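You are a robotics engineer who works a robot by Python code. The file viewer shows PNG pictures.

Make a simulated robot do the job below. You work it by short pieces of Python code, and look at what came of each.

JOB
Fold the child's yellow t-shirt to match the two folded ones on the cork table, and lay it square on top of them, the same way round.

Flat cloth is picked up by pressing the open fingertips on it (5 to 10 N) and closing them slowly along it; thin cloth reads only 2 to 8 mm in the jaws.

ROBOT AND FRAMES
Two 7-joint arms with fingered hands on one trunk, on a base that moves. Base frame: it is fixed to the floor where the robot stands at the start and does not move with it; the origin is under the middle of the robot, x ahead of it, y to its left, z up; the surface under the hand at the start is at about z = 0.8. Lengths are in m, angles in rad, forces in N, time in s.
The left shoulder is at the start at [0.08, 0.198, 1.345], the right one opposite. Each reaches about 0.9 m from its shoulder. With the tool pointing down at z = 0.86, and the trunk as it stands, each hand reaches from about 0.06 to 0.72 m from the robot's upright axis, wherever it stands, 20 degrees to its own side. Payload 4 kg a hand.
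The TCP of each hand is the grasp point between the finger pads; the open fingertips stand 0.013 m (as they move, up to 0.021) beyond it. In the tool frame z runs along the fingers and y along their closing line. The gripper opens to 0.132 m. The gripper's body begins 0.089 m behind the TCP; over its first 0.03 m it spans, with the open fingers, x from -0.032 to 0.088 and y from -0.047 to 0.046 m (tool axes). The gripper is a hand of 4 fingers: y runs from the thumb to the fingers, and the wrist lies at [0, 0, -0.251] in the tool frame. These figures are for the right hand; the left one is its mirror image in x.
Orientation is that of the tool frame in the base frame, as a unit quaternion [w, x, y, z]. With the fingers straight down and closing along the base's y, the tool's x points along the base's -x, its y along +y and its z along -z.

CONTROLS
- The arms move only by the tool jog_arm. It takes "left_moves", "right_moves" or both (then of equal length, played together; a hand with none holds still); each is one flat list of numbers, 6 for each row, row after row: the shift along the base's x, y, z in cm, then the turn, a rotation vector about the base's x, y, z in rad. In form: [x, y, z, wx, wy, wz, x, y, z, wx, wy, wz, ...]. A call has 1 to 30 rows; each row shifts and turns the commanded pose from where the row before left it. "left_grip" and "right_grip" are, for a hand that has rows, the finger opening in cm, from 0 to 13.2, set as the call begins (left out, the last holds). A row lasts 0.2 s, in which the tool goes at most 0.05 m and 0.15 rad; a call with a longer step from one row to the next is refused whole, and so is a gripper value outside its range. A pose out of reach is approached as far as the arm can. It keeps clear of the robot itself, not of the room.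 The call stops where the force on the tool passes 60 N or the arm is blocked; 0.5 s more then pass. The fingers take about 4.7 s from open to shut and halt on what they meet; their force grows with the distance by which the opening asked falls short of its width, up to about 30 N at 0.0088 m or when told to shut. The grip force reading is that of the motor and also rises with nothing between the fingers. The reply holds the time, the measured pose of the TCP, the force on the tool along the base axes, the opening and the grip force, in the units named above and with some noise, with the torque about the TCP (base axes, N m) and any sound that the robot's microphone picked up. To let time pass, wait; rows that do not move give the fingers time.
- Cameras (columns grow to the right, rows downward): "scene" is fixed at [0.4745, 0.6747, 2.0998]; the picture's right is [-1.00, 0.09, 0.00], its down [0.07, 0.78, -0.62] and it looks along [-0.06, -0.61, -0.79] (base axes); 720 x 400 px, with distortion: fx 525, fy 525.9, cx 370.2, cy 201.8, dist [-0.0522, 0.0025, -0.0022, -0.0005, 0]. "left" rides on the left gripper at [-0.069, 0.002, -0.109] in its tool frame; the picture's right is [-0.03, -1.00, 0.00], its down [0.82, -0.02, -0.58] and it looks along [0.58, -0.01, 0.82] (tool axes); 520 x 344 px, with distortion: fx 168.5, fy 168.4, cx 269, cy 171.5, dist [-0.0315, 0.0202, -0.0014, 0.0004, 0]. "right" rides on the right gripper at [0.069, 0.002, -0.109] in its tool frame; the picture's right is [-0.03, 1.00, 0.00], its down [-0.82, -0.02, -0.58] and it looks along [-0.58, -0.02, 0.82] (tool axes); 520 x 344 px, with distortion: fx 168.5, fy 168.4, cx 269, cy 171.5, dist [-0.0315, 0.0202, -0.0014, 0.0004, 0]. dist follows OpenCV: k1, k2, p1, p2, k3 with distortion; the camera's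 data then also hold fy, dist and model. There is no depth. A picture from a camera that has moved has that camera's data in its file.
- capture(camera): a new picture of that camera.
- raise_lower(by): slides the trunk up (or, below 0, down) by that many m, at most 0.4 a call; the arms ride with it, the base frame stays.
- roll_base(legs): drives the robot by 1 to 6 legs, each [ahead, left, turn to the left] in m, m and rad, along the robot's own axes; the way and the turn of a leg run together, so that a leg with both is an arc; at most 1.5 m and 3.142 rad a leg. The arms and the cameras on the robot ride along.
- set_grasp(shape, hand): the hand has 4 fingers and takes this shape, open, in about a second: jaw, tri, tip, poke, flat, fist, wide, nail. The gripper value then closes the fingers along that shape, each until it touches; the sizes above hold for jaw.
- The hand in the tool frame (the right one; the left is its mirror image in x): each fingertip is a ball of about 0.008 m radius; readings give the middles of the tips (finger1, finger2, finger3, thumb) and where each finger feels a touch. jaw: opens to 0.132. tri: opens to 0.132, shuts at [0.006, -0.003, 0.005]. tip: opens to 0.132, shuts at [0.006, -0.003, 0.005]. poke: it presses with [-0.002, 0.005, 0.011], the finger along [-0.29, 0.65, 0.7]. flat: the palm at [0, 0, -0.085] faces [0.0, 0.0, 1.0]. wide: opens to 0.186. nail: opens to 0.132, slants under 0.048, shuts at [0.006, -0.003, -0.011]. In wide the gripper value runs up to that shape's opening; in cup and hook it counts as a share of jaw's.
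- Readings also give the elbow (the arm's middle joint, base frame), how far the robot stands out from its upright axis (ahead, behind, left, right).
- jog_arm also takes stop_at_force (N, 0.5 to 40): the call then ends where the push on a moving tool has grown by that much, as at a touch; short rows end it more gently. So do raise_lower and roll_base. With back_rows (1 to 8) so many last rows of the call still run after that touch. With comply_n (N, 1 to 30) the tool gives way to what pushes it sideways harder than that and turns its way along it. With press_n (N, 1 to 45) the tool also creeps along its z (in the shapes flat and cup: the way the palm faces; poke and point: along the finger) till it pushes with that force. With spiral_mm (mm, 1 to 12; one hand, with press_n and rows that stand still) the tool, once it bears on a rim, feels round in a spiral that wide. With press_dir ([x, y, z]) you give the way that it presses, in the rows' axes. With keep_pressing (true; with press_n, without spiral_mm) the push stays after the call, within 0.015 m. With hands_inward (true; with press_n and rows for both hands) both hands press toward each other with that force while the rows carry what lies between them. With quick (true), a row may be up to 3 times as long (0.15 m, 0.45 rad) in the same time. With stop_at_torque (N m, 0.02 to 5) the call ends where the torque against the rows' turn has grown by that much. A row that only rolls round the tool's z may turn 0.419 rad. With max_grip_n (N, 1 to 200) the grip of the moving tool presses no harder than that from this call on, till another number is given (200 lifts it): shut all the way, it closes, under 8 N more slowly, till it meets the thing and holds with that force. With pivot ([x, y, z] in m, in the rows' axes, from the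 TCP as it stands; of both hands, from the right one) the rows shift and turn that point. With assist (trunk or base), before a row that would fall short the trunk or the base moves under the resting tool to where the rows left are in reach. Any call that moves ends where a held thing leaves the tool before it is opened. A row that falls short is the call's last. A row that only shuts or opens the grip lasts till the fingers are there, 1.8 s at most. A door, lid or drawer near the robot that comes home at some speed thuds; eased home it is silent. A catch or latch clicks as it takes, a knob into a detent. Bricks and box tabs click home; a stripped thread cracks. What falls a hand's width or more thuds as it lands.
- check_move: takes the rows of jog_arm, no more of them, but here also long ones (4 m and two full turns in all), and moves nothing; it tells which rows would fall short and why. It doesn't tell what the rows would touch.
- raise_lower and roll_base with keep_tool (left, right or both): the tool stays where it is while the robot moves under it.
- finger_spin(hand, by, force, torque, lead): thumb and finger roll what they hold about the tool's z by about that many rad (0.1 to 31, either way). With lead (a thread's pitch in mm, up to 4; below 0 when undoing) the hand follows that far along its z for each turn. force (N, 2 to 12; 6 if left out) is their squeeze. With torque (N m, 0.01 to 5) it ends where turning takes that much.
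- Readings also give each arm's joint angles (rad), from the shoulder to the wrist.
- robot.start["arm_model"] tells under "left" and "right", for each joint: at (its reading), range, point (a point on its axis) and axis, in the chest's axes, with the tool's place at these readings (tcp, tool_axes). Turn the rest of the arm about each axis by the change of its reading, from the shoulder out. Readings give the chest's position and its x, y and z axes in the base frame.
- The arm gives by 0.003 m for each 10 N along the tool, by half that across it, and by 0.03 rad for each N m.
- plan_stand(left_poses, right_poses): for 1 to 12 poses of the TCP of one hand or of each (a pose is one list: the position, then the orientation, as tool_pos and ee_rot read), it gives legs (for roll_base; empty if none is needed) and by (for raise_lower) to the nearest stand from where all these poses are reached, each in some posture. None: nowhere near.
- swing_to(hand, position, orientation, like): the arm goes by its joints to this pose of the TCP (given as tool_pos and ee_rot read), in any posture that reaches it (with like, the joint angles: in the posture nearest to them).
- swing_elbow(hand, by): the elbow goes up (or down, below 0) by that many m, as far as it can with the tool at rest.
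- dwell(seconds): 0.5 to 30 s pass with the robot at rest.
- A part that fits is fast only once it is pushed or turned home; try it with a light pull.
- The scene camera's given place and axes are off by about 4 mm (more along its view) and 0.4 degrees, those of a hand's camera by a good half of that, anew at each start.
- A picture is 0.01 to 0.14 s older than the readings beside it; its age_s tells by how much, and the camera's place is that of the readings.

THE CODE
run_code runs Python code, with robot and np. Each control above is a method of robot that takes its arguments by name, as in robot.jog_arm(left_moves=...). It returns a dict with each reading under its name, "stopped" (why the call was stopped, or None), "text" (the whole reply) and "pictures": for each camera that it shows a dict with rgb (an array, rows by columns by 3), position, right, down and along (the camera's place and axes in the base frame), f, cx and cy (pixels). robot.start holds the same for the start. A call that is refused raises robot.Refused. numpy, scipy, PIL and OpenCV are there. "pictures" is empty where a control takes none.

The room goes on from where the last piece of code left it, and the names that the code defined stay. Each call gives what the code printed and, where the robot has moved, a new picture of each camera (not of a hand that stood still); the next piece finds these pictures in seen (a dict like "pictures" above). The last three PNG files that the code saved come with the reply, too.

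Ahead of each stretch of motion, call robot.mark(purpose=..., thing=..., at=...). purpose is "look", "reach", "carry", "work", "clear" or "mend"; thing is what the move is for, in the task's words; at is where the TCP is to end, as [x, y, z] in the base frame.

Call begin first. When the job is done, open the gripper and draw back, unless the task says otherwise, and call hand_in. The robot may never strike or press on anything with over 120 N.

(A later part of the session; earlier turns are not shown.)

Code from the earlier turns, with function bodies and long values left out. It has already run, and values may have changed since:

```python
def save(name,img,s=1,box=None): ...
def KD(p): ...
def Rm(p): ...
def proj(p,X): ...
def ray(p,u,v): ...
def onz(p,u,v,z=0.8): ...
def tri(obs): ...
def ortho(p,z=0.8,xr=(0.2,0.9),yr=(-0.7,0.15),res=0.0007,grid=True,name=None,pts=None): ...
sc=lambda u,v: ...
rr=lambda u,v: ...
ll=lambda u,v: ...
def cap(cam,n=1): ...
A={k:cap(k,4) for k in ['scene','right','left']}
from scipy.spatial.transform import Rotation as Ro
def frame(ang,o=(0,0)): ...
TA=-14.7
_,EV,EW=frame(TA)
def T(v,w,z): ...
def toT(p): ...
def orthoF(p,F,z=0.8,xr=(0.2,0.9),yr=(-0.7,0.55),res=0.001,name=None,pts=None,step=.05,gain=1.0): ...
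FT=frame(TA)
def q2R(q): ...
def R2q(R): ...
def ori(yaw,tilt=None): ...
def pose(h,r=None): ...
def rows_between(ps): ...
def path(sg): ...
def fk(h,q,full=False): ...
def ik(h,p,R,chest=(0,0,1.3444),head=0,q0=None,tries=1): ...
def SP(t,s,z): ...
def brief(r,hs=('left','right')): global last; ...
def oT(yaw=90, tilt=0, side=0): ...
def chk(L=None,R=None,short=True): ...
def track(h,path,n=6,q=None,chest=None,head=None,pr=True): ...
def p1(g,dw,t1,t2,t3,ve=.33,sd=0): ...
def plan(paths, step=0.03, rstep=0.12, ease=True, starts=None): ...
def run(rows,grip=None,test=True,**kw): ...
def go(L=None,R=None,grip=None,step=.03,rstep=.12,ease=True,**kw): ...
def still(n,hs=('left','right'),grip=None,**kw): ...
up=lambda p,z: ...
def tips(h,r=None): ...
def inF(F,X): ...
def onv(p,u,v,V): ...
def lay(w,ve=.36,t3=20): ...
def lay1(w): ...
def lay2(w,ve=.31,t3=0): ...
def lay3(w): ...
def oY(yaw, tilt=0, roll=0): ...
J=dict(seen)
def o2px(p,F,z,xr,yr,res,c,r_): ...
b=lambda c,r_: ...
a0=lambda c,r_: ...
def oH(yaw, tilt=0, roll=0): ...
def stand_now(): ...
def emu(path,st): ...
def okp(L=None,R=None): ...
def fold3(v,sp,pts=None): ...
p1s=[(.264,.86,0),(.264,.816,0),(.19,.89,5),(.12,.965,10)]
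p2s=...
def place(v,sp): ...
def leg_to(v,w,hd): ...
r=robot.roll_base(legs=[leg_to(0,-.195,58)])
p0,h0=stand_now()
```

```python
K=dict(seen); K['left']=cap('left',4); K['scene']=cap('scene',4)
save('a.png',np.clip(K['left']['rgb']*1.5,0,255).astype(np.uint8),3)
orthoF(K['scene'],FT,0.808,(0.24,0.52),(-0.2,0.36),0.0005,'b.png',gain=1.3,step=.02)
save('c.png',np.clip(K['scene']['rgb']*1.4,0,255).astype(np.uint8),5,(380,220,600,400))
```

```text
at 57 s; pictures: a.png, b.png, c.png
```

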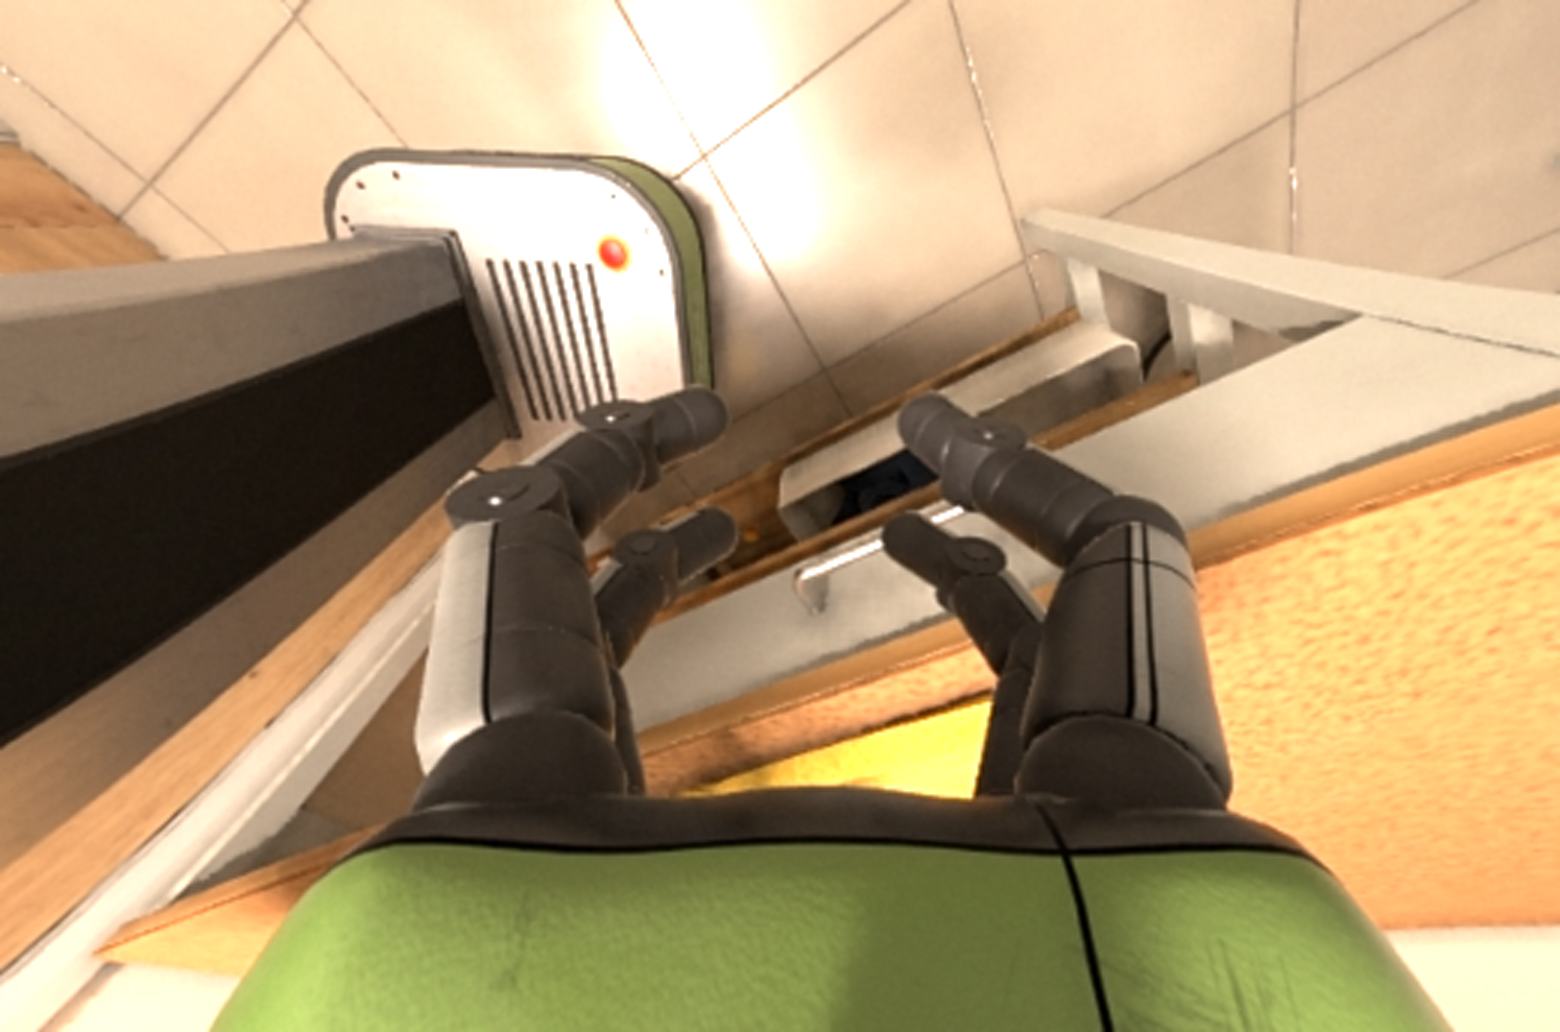

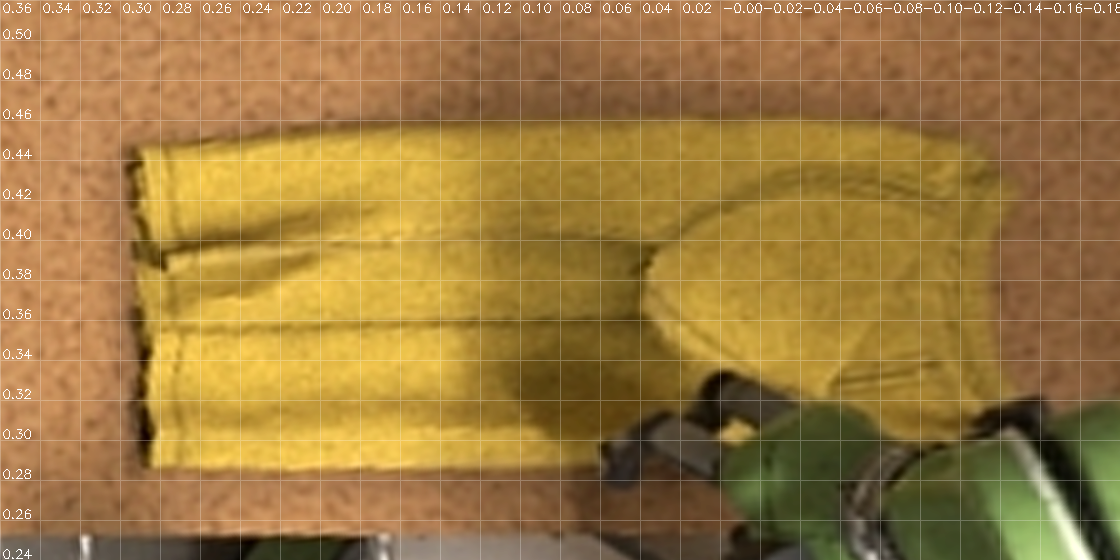

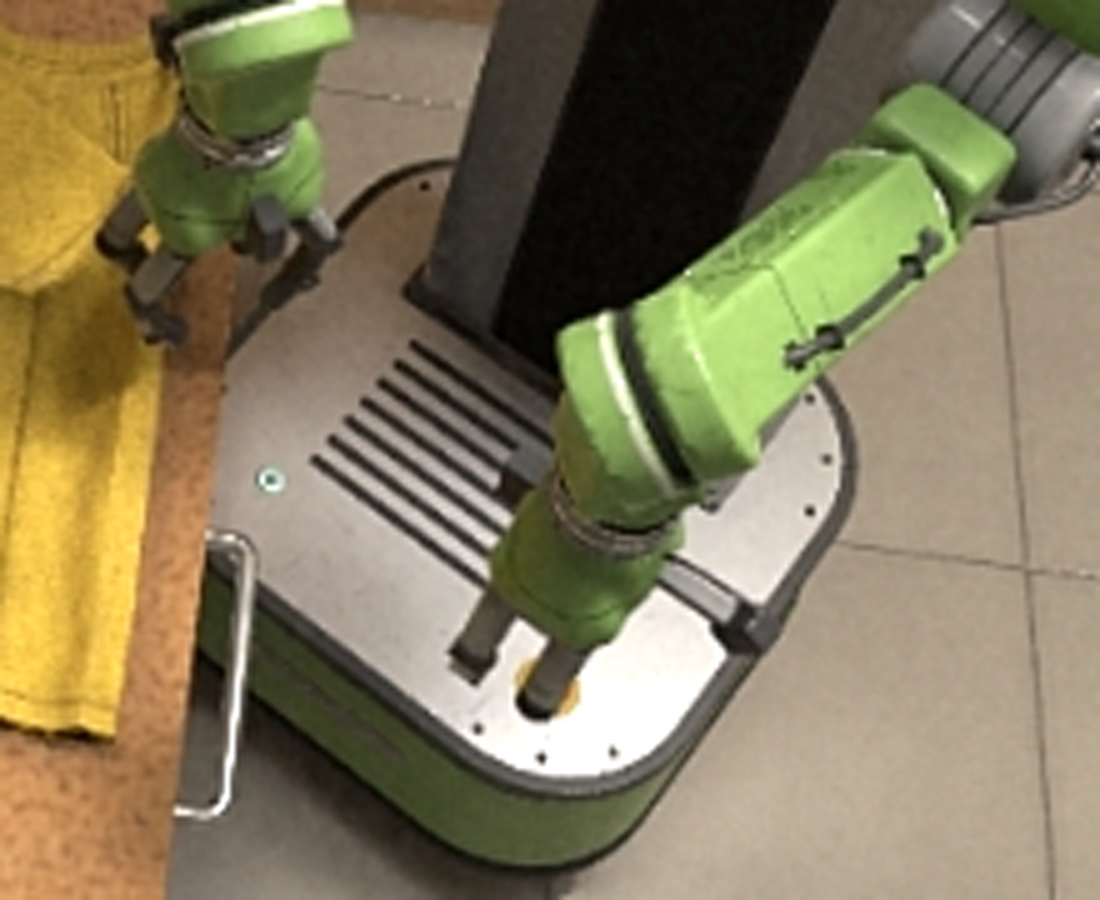

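```python
def onw(p,u,v,W):
    d=ray(p,u,v); o=np.array(p['position']); return o+d*(W-o@EW)/(d@EW)
lg=toT(onz(K['left'],1025/3,224/3,0)); print('leg',lg.round(3))
for u,v in ((1078,312),(1198,375)): print('shelf corner',toT(onw(K['left'],u/3,v/3,lg[1])).round(3))
Lp=[(T(.22,.255,.88),oH(168,0,-6)),(T(.309,.264,.84),oH(180,0,-9))]
Rp=[(T(.39,.17,.88),oH(155,0,5)),(T(.416,.265,.84),oH(180,0,8))]
print(okp(Lp,Rp))
```

```text
leg [ 0.285  0.527 -0.   ]
shelf corner [0.412 0.527 0.138]
shelf corner [0.4   0.527 0.445]
ok
at 57 s; pictures: scene
```

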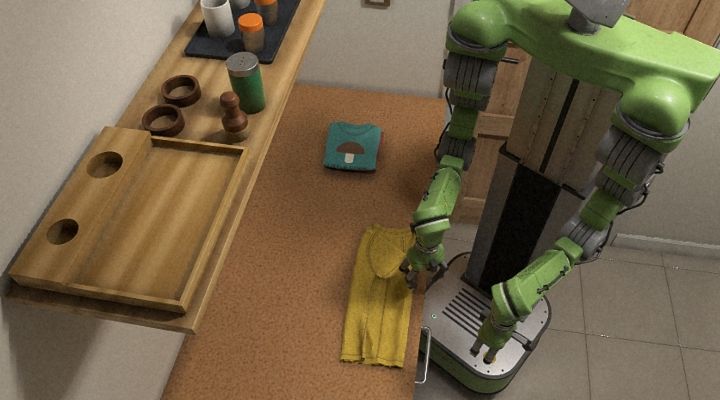

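```python
Lp=[(T(.22,.255,.88),oH(168,0,-6)),(T(.309,.260,.84),oH(180,0,-8))]
Rp=[(T(.39,.17,.88),oH(155,0,5)),(T(.417,.261,.84),oH(180,0,7))]
robot.mark(purpose='reach',thing="yellow t-shirt, hem corners",at=[float(x) for x in T(.417,.261,.82)])
r=go(Lp,Rp,grip=3.4)
```

```text
t 60.1 stopped None base [-0.0474, -0.1926, 0.76] chest [-0.0462, -0.1916, 1.3439]
  left T [0.3099 0.2586 0.8402] F [2.9, -2.2, -2.2] w 0.0341 g 0.0 q [-0.391, 0.316, 0.325, 1.11, 2.559, 2.005, 0.291]
  right T [0.4175 0.26   0.8399] F [-1.0, 4.2, 2.7] w 0.0336 g 0.0 q [-0.113, 0.529, 0.447, 0.571, 2.618, 1.953, -1.08]
at 60 s; pictures: scene, right, left
```

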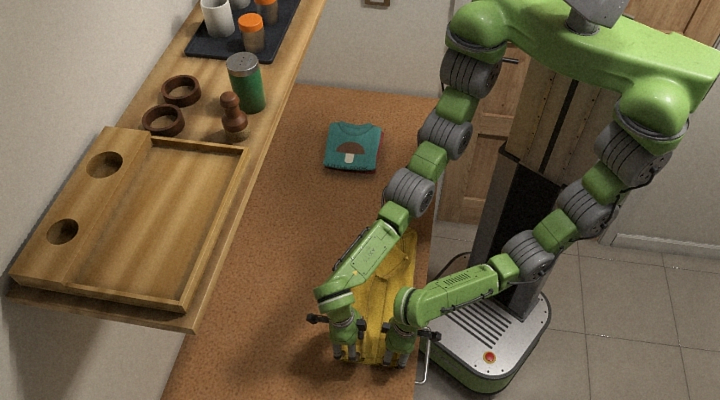

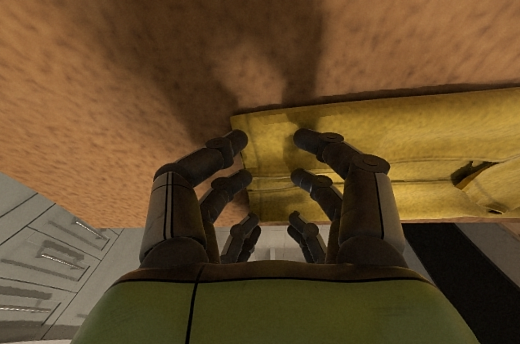

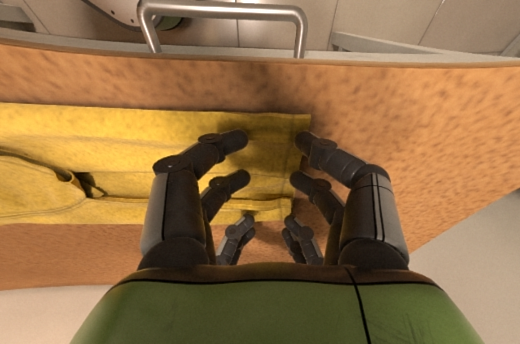

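```python
tp=np.r_[inF(FT,tips('left')),inF(FT,tips('right'))]; print(tp.round(4))
orthoF(seen['right'],FT,0.807,(0.26,0.48),(0.14,0.34),0.0003,'a.png',pts=tp,gain=1.5,step=.02)
orthoF(seen['left'],FT,0.807,(0.26,0.48),(0.14,0.34),0.0003,'b.png',pts=tp,gain=1.3,step=.02)
```

```text
[[0.2932 0.2335 0.8324]
 [0.3279 0.2339 0.838 ]
 [0.3286 0.2832 0.8382]
 [0.2917 0.2845 0.8324]
 [0.4347 0.2347 0.8324]
 [0.3983 0.2346 0.8369]
 [0.3991 0.2846 0.8379]
 [0.4347 0.2847 0.8331]]
at 60 s; pictures: a.png, b.png
```

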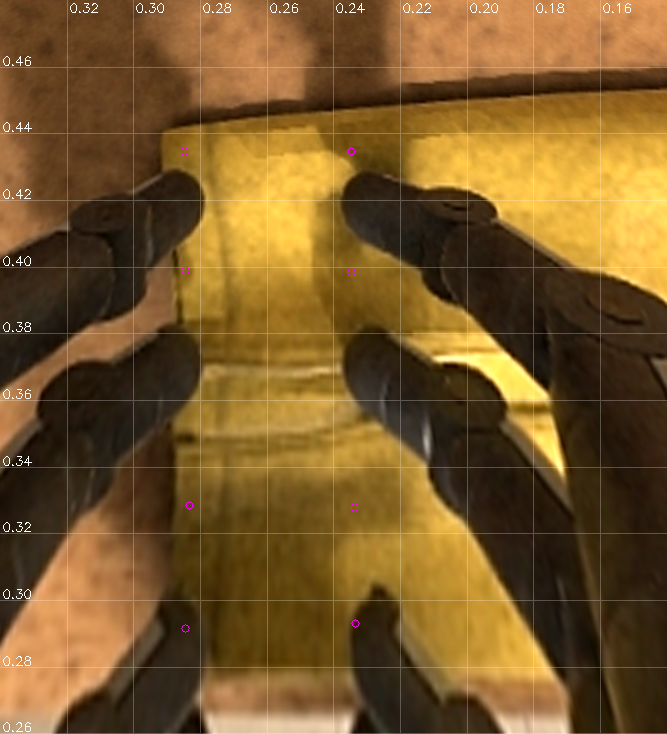

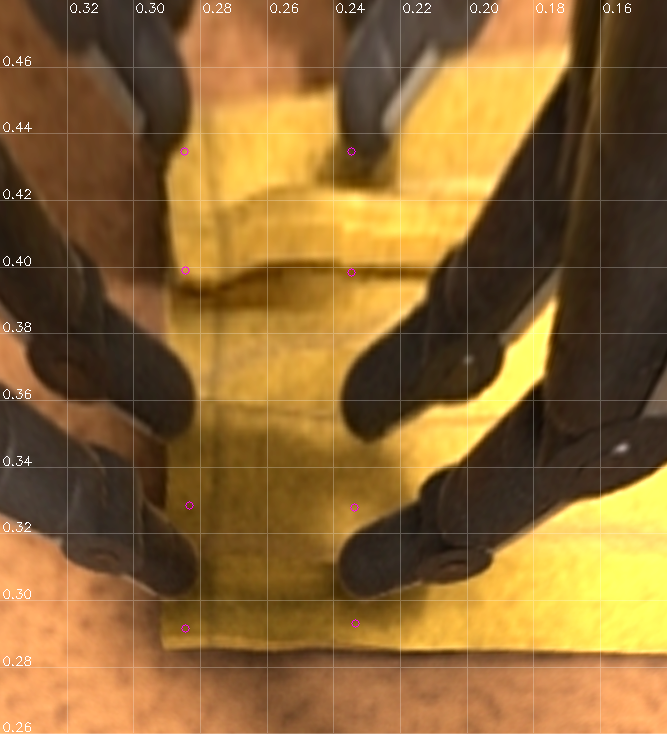

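```python
robot.mark(purpose='reach',thing="yellow t-shirt, pinch the hem",at=[float(x) for x in T(.417,.262,.82)])
r=go([(T(.3095,.261,.8183),oH(180,0,-8))],[(T(.4172,.262,.8178),oH(180,0,7))],step=.006,ease=False)
print(inF(FT,tips('left')).round(4),inF(FT,tips('right')).round(4))
```

```text
t 61.4 stopped None base [-0.0474, -0.1926, 0.76] chest [-0.0471, -0.1921, 1.344]
  left T [0.3097 0.2618 0.8206] F [1.9, -1.2, 2.3] w 0.0341 g 0.1 q [-0.387, 0.342, 0.278, 1.072, 2.602, 1.918, 0.335]
  right T [0.4173 0.2627 0.8191] F [-1.1, 3.0, 8.2] w 0.0338 g 0.0 q [-0.119, 0.588, 0.353, 0.534, 2.662, 1.85, -1.038]
[[0.2932 0.2366 0.8128]
 [0.3279 0.2372 0.8184]
 [0.3282 0.2865 0.8186]
 [0.2917 0.2856 0.8129]] [[0.4348 0.2375 0.8117]
 [0.3983 0.2371 0.8159]
 [0.3988 0.2871 0.8169]
 [0.4344 0.2875 0.8125]]
at 61 s; pictures: scene, right, left
```

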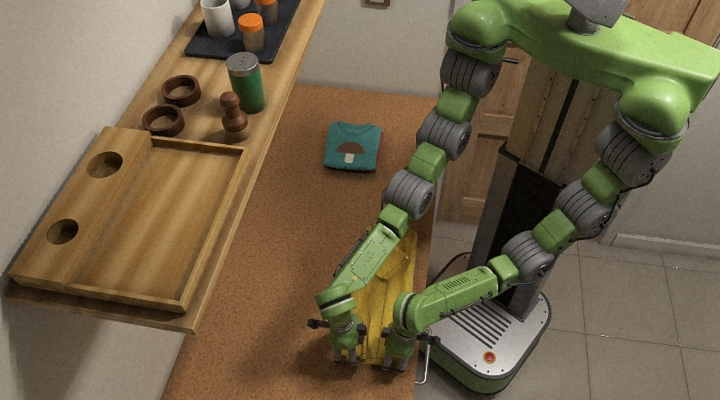

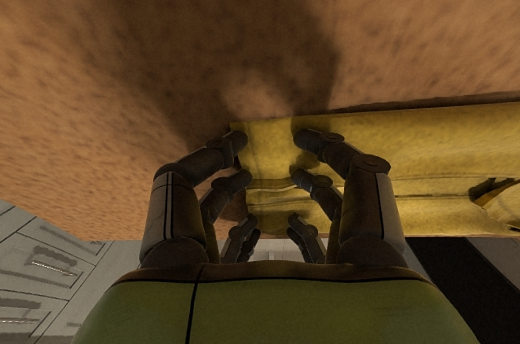

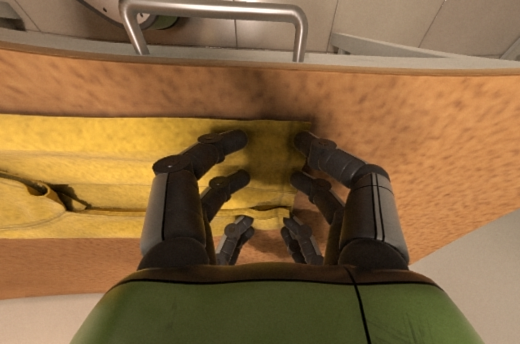

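```python
rows={'left':np.zeros((9,6)),'right':np.zeros((9,6))}
for h in rows: rows[h][0:5,:3]=-EW*.12
rows['left'][0,2]=-.12; rows['right'][0,2]=-.05
r=run(rows,grip=0,test=False,press_n=9)
print(inF(FT,tips('left')).round(4),inF(FT,tips('right')).round(4))
```

```text
t 63.8 stopped None base [-0.0474, -0.1926, 0.76] chest [-0.0472, -0.1922, 1.3438]
  left T [0.3104 0.2571 0.8164] F [3.7, -0.2, 3.9] w 0.0144 g 30.2 q [-0.398, 0.335, 0.272, 1.075, 2.604, 1.904, 0.353]
  right T [0.4172 0.2567 0.8187] F [-0.9, 3.5, 9.6] w 0.0 g 29.9 q [-0.113, 0.548, 0.386, 0.56, 2.651, 1.873, -1.052]
[[0.2929 0.2537 0.8147]
 [0.3291 0.2544 0.8143]
 [0.3288 0.262  0.8125]
 [0.2928 0.2719 0.8125]] [[0.4347 0.2436 0.8109]
 [0.3978 0.2498 0.8134]
 [0.3983 0.2633 0.8147]
 [0.4343 0.259  0.8108]]
at 64 s; pictures: scene, right, left
```

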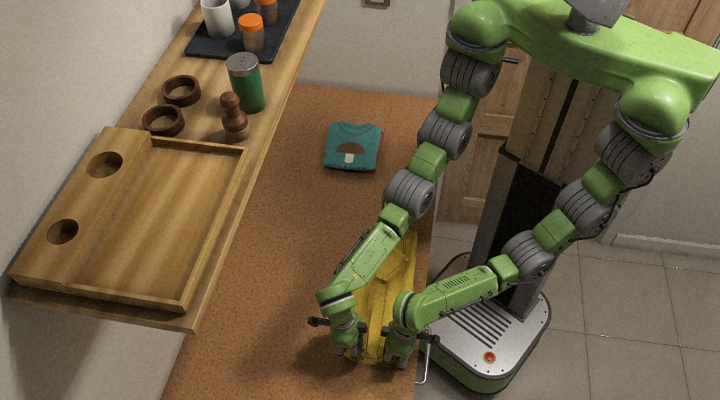

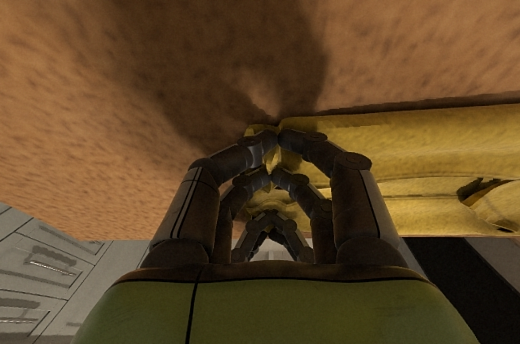

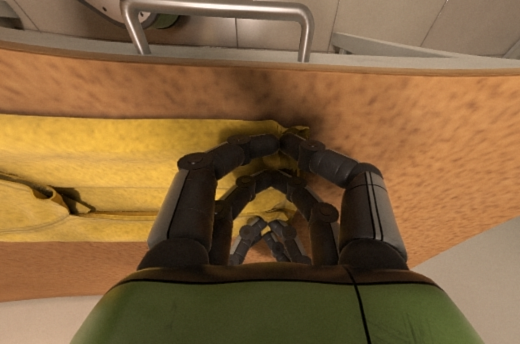

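```python
save('a.png',np.clip(seen['right']['rgb']*1.5,0,255).astype(np.uint8),5,(190,80,410,260)); save('b.png',seen['left']['rgb'],5,(130,80,350,260))
```

```text
at 64 s; pictures: a.png, b.png
```

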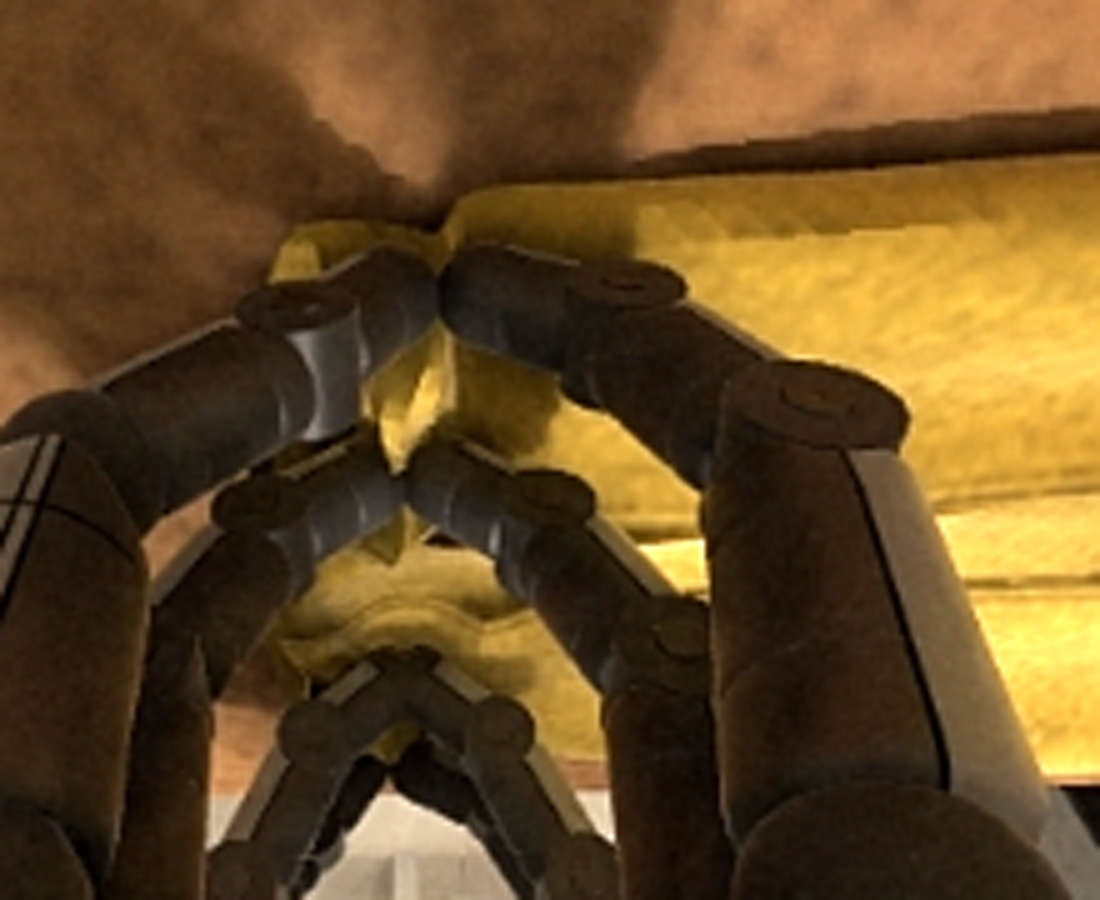

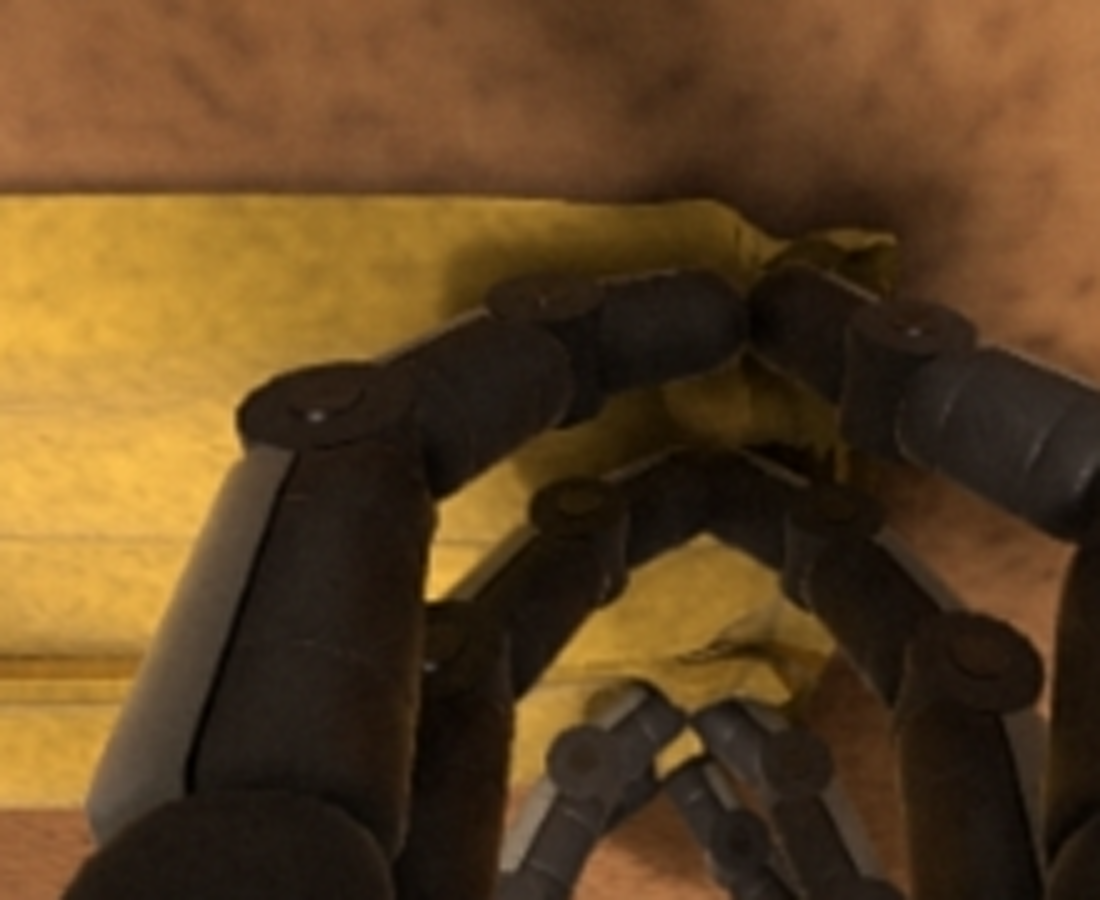

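```python
vl,vr=.310,.417
robot.mark(purpose='work',thing="yellow t-shirt, fold the hem up to the collar",at=[float(x) for x in T(vr,-.10,.845)])
r=go([(T(vl,.252,.835),oH(180,0,-8)),(T(vl,.225,.865),oH(180,3,-8))],[(T(vr,.252,.836),oH(180,0,7)),(T(vr,.225,.865),oH(180,3,7))],step=.012)
print(inF(FT,tips('left')).round(4),inF(FT,tips('right')).round(4))
```

```text
t 66.7 stopped None base [-0.0474, -0.1926, 0.76] chest [-0.0461, -0.1917, 1.3439]
  left T [0.3087 0.2225 0.8625] F [2.4, -1.5, 0.0] w 0.0113 g 30.1 q [-0.473, 0.19, 0.415, 1.25, 2.452, 2.112, 0.314]
  right T [0.4171 0.2244 0.8631] F [-0.5, 3.9, 3.6] w 0.0 g 30.4 q [-0.075, 0.241, 0.688, 0.777, 2.546, 2.117, -1.185]
[[0.29   0.2217 0.8603]
 [0.3274 0.2199 0.8603]
 [0.3277 0.2288 0.8592]
 [0.2909 0.2358 0.8597]] [[0.4344 0.2122 0.8555]
 [0.3975 0.2181 0.8575]
 [0.3983 0.2315 0.8594]
 [0.4342 0.2268 0.8553]]
at 67 s; pictures: scene, right, left
```

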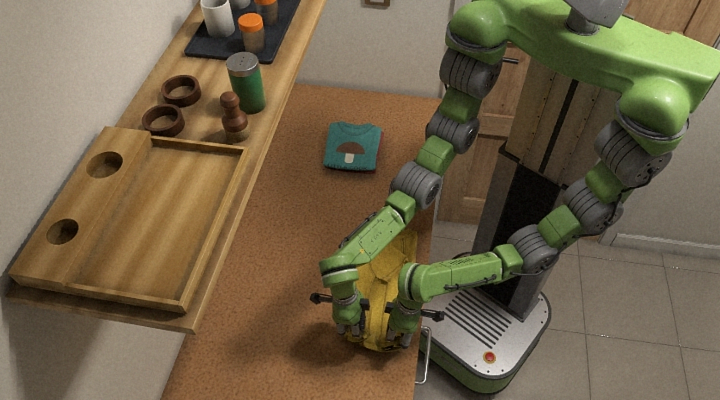

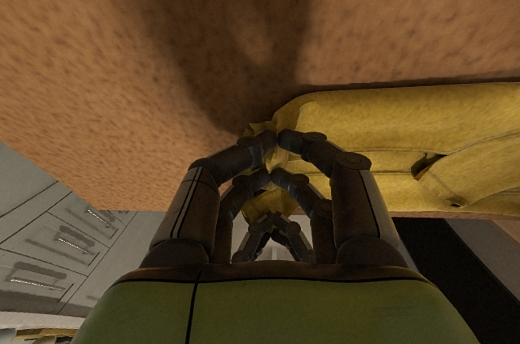

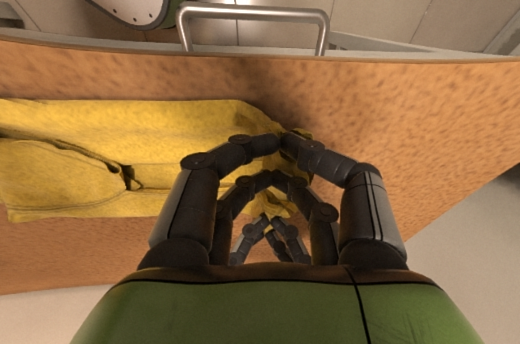

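```python
save('a.png',np.clip(seen['right']['rgb']*1.5,0,255).astype(np.uint8),5,(190,80,410,260)); save('b.png',seen['left']['rgb'],5,(130,80,350,260)); save('c.png',np.clip(seen['scene']['rgb']*1.4,0,255).astype(np.uint8),7,(310,270,450,390))
```

```text
at 67 s; pictures: a.png, b.png, c.png
```

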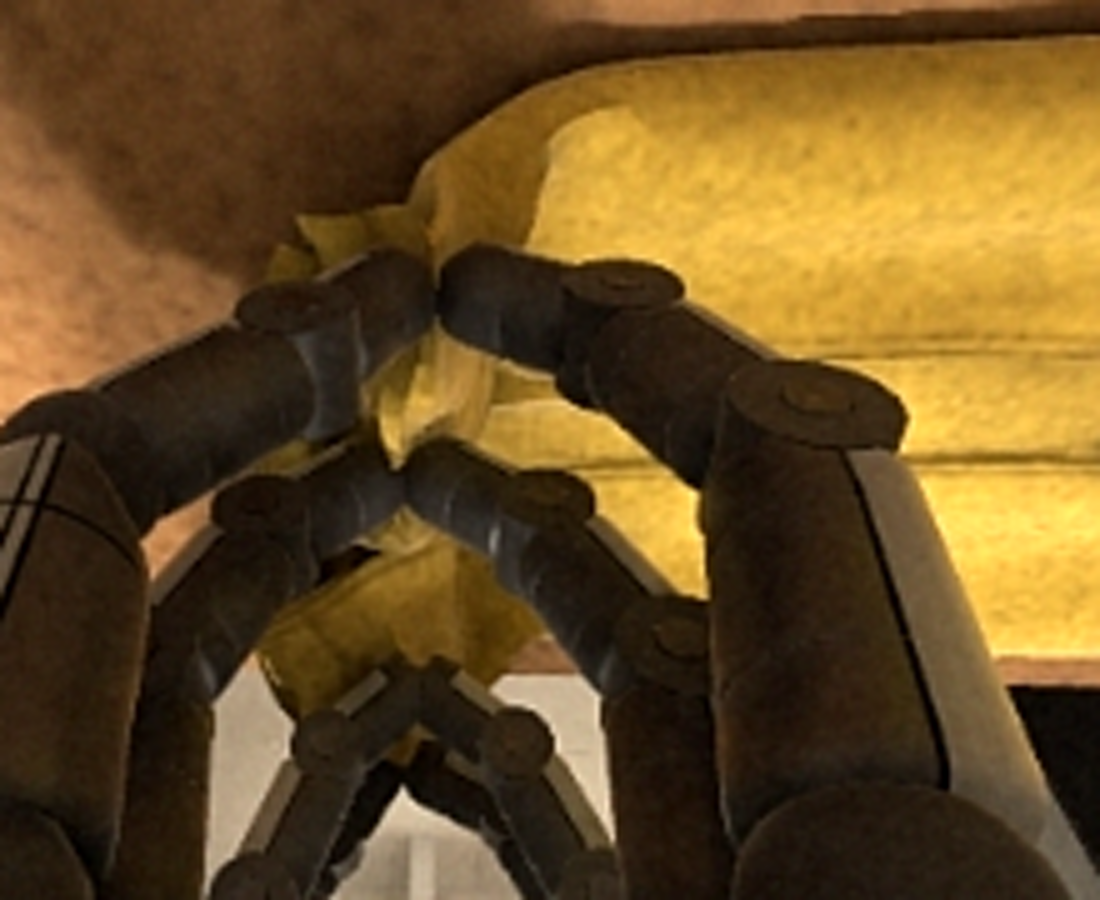

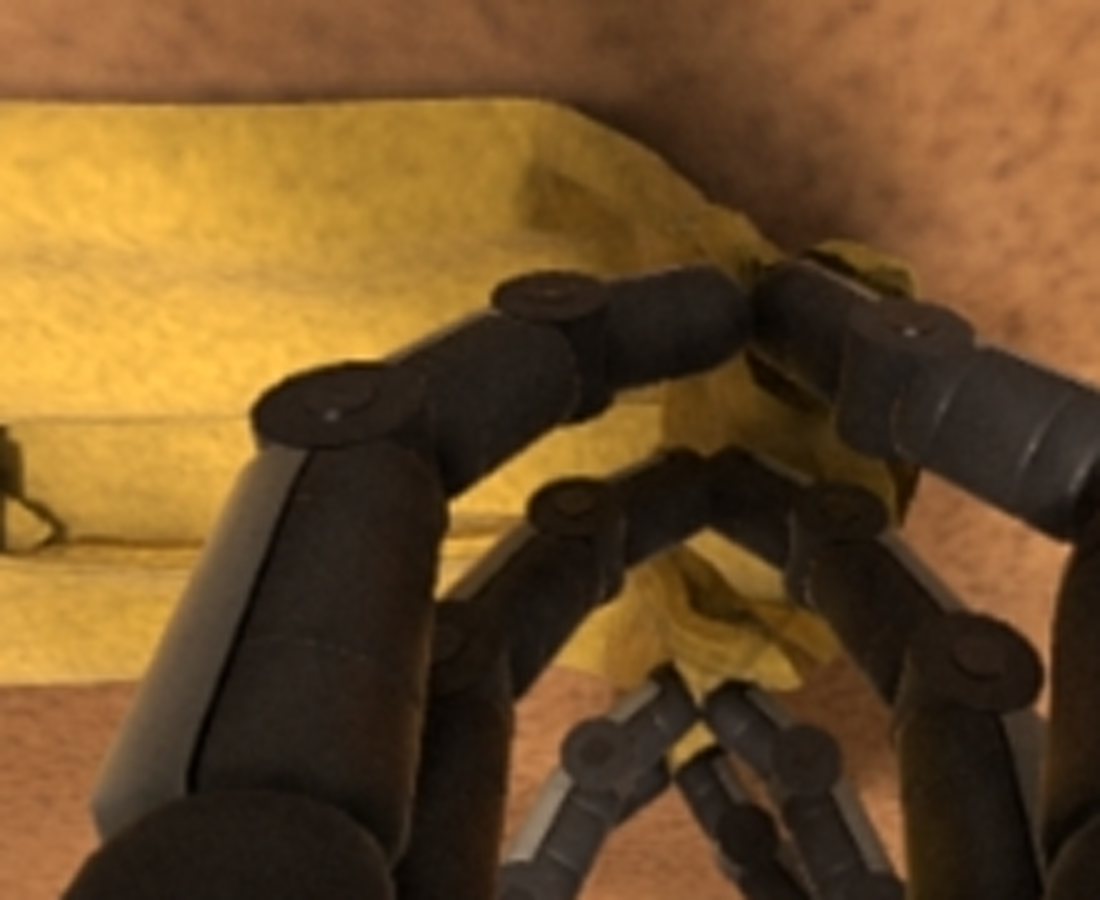

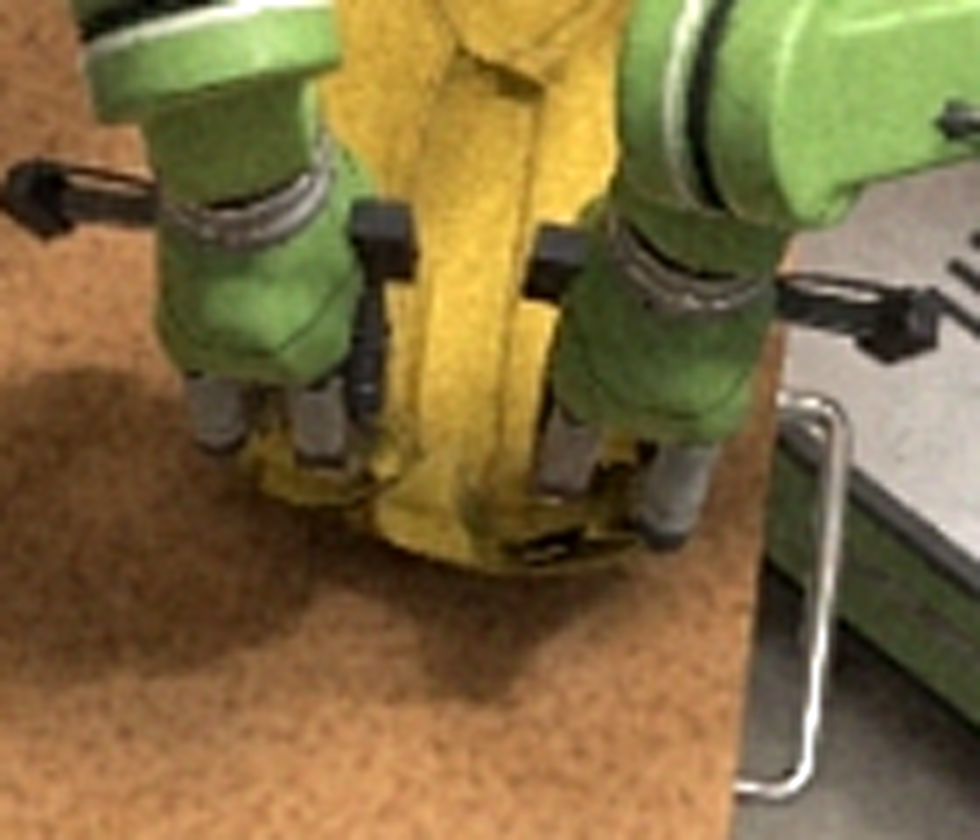

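```python
r=go([(T(.309,.18,.905),oH(180,6,-8)),(T(.308,.13,.945),oH(180,10,-8))],[(T(.420,.18,.905),oH(180,6,7)),(T(.423,.13,.945),oH(180,10,7))],step=.018)
```

```text
t 69.6 stopped None base [-0.0474, -0.1926, 0.76] chest [-0.0467, -0.1928, 1.3439]
  left T [0.3082 0.1304 0.9444] F [2.9, -0.6, -1.5] w 0.0101 g 30.5 q [-0.738, -0.016, 0.691, 1.424, 2.032, 2.473, 0.283]
  right T [0.4225 0.1303 0.9449] F [0.0, 5.2, 3.4] w 0.0 g 30.0 q [0.082, -0.269, 1.14, 1.115, 2.405, 2.456, -1.501]
at 70 s; pictures: scene, right, left
```

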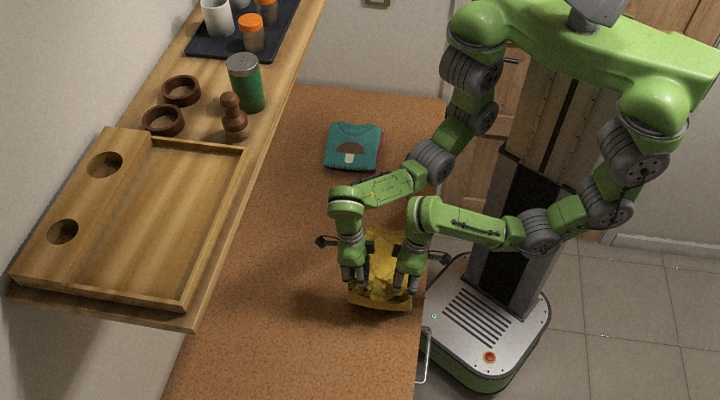

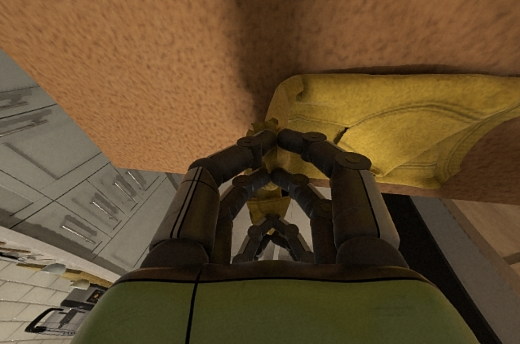

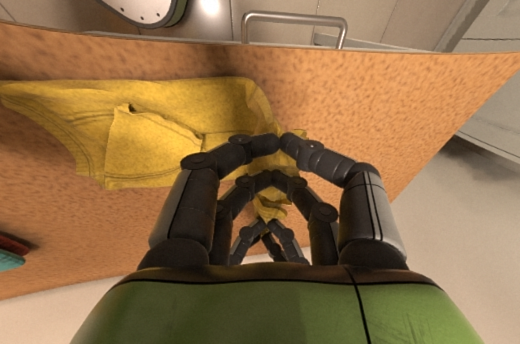

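```python
p0,h0=stand_now(); s0=toT(p0)
r=robot.roll_base(legs=[leg_to(s0[0],s0[1]-.11,np.degrees(h0)-TA)]); brief(r)
vl,vr=.309,.424
Lp=[(T(vl,-.03,.91),oH(180,17,-8)),(T(vl,-.068,.872),oH(180,22,-8))]
Rp=[(T(vr,-.03,.91),oH(180,17,7)),(T(vr,-.068,.872),oH(180,22,7))]
r=go(Lp,Rp,step=.016)
```

```text
t 71.5 stopped None base [-0.0785, -0.305, 0.751] chest [-0.0773, -0.3024, 1.3439]
  left T [0.3071 0.0173 0.9446] F [1.0, -0.6, -2.1] w 0.0101 g 29.7 q [-0.737, -0.012, 0.689, 1.422, 2.035, 2.473, 0.283]
  right T [0.4214 0.017  0.9449] F [-1.0, 4.2, 5.1] w 0.0 g 30.1 q [0.082, -0.265, 1.136, 1.114, 2.405, 2.454, -1.501]
t 74.1 stopped None base [-0.0784, -0.3046, 0.751] chest [-0.077, -0.3012, 1.3439]
  left T [ 0.3092 -0.0669  0.8716] F [2.1, -0.6, -0.5] w 0.0098 g 29.7 q [-1.065, -0.023, 0.466, 1.456, 1.972, 2.199, 0.77]
  right T [ 0.424  -0.0667  0.8715] F [0.4, 5.1, 5.7] w 0.0 g 30.4 q [0.349, -0.569, 0.927, 1.48, 2.812, 2.073, -1.515]
at 74 s; pictures: scene, right, left
```

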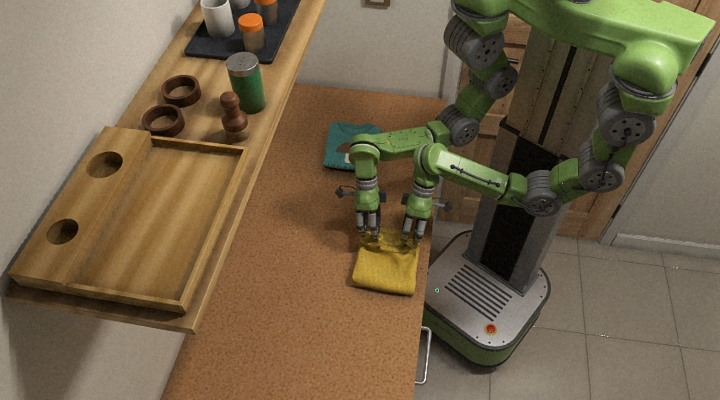

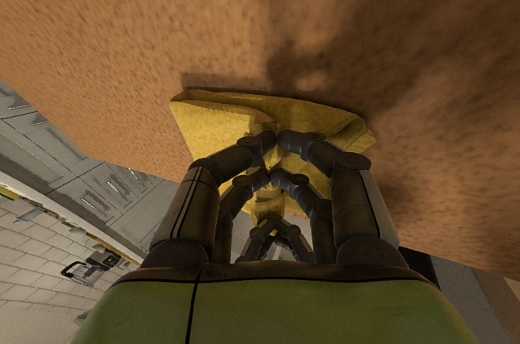

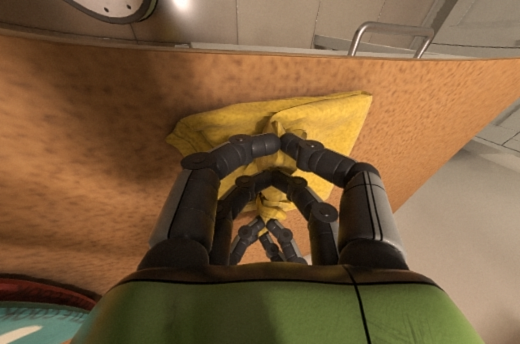

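```python
orthoF(seen['scene'],FT,0.812,(0.24,0.52),(-0.24,0.16),0.0004,'a.png',gain=1.3,step=.02)
orthoF(seen['left'],FT,0.81,(0.24,0.52),(-0.24,0.16),0.0004,'b.png',gain=1.2,step=.02)
orthoF(seen['right'],FT,0.81,(0.24,0.52),(-0.24,0.16),0.0004,'c.png',gain=1.4,step=.02)
```

```text
at 74 s; pictures: a.png, b.png, c.png
```

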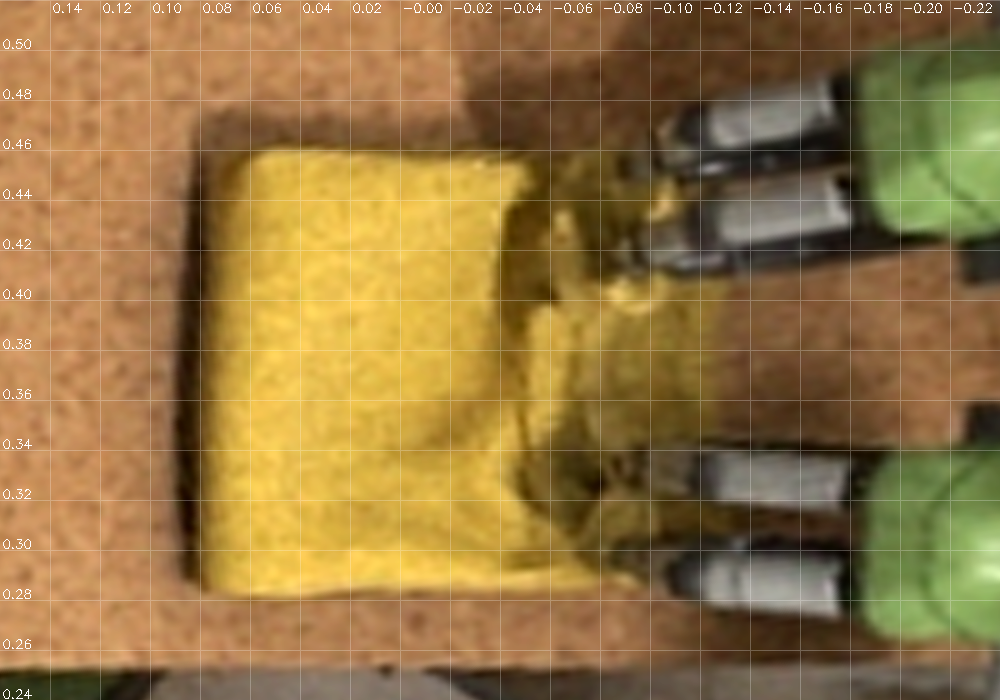

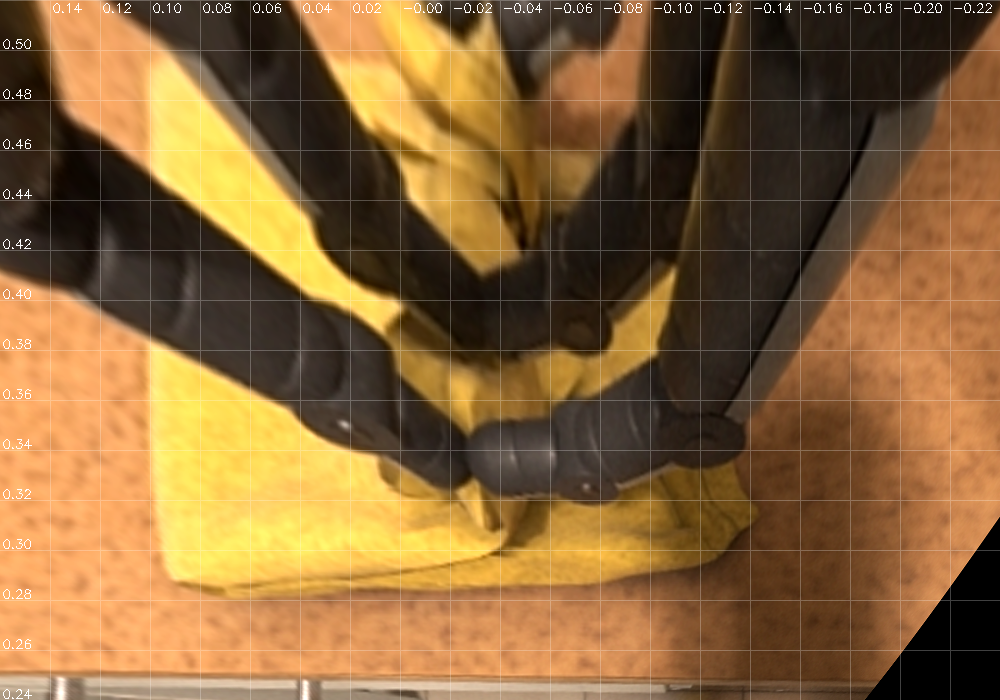

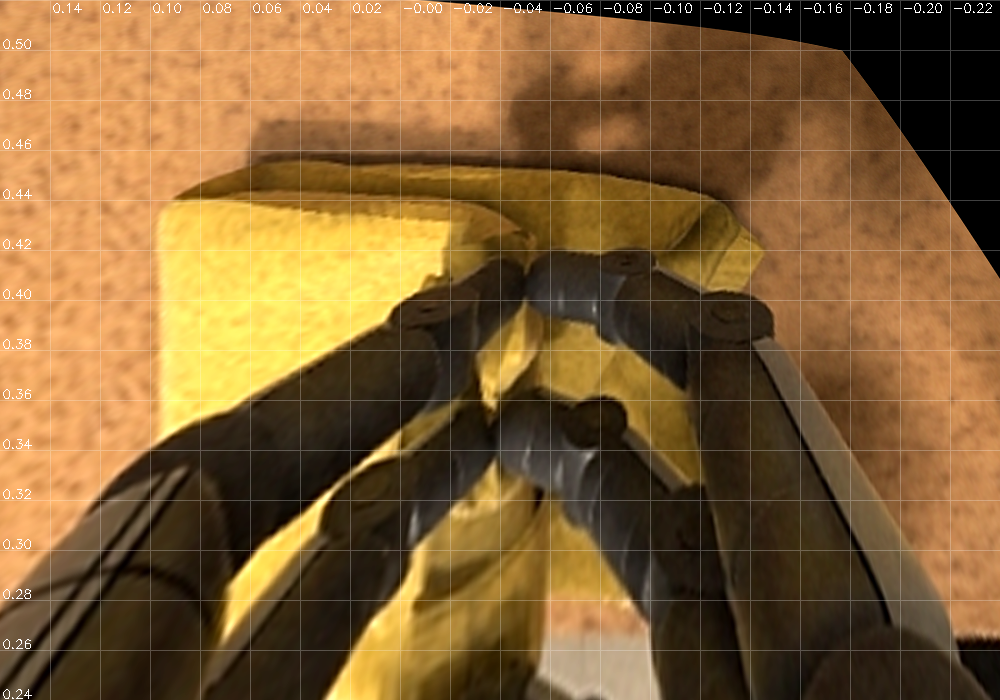

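```python
Lp=[(T(.308,-.09,.856),oH(180,20,-8)),(T(.308,-.104,.840),oH(180,18,-8))]
Rp=[(T(.425,-.087,.856),oH(180,18,6)),(T(.425,-.099,.840),oH(180,16,5))]
print(okp(Lp,Rp))
r=go(Lp,Rp,step=.012)
```

```text
ok
t 76.3 stopped None base [-0.0784, -0.3046, 0.751] chest [-0.0774, -0.3012, 1.3439]
  left T [ 0.3072 -0.1037  0.8401] F [3.1, -0.3, -0.4] w 0.0096 g 29.9 q [-1.122, -0.005, 0.394, 1.438, 2.073, 2.126, 0.906]
  right T [ 0.4246 -0.0991  0.8404] F [-0.7, 5.7, 5.5] w 0.0 g 30.3 q [0.363, -0.606, 0.902, 1.475, 2.738, 2.037, -1.55]
at 76 s; pictures: scene, right, left
```

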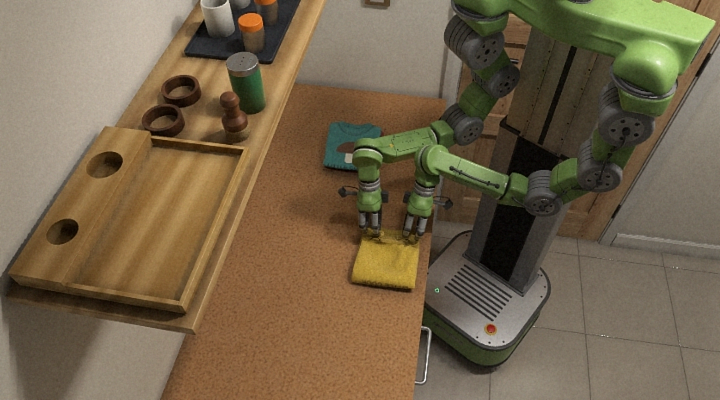

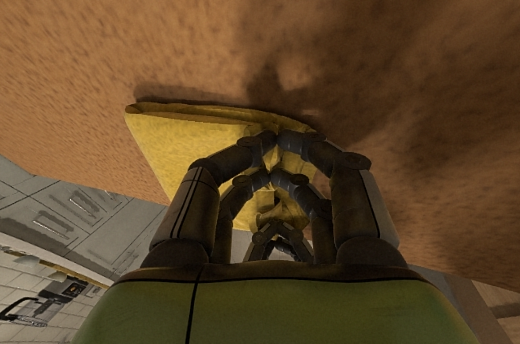

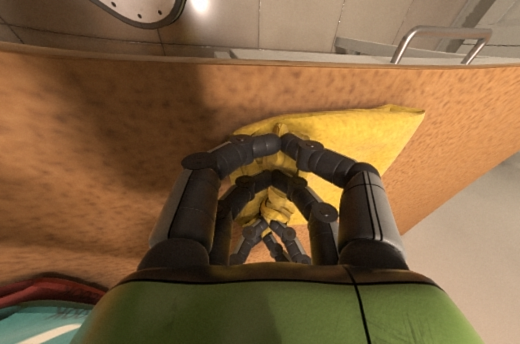

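```python
orthoF(seen['scene'],FT,0.812,(0.24,0.52),(-0.24,0.16),0.0004,'a.png',gain=1.3,step=.02)
save('b.png',np.clip(seen['right']['rgb']*1.5,0,255).astype(np.uint8),4,(120,50,420,260)); save('c.png',seen['left']['rgb'],4,(130,50,430,260))
print(inF(FT,tips('left')).round(4),inF(FT,tips('right')).round(4))
```

```text
[[ 0.2891 -0.1043  0.8388]
 [ 0.3254 -0.104   0.8353]
 [ 0.3258 -0.096   0.8387]
 [ 0.2887 -0.0909  0.8392]] [[ 0.4417 -0.109   0.832 ]
 [ 0.4062 -0.1025  0.8327]
 [ 0.4061 -0.0909  0.8379]
 [ 0.442  -0.0953  0.8339]]
at 76 s; pictures: a.png, b.png, c.png
```

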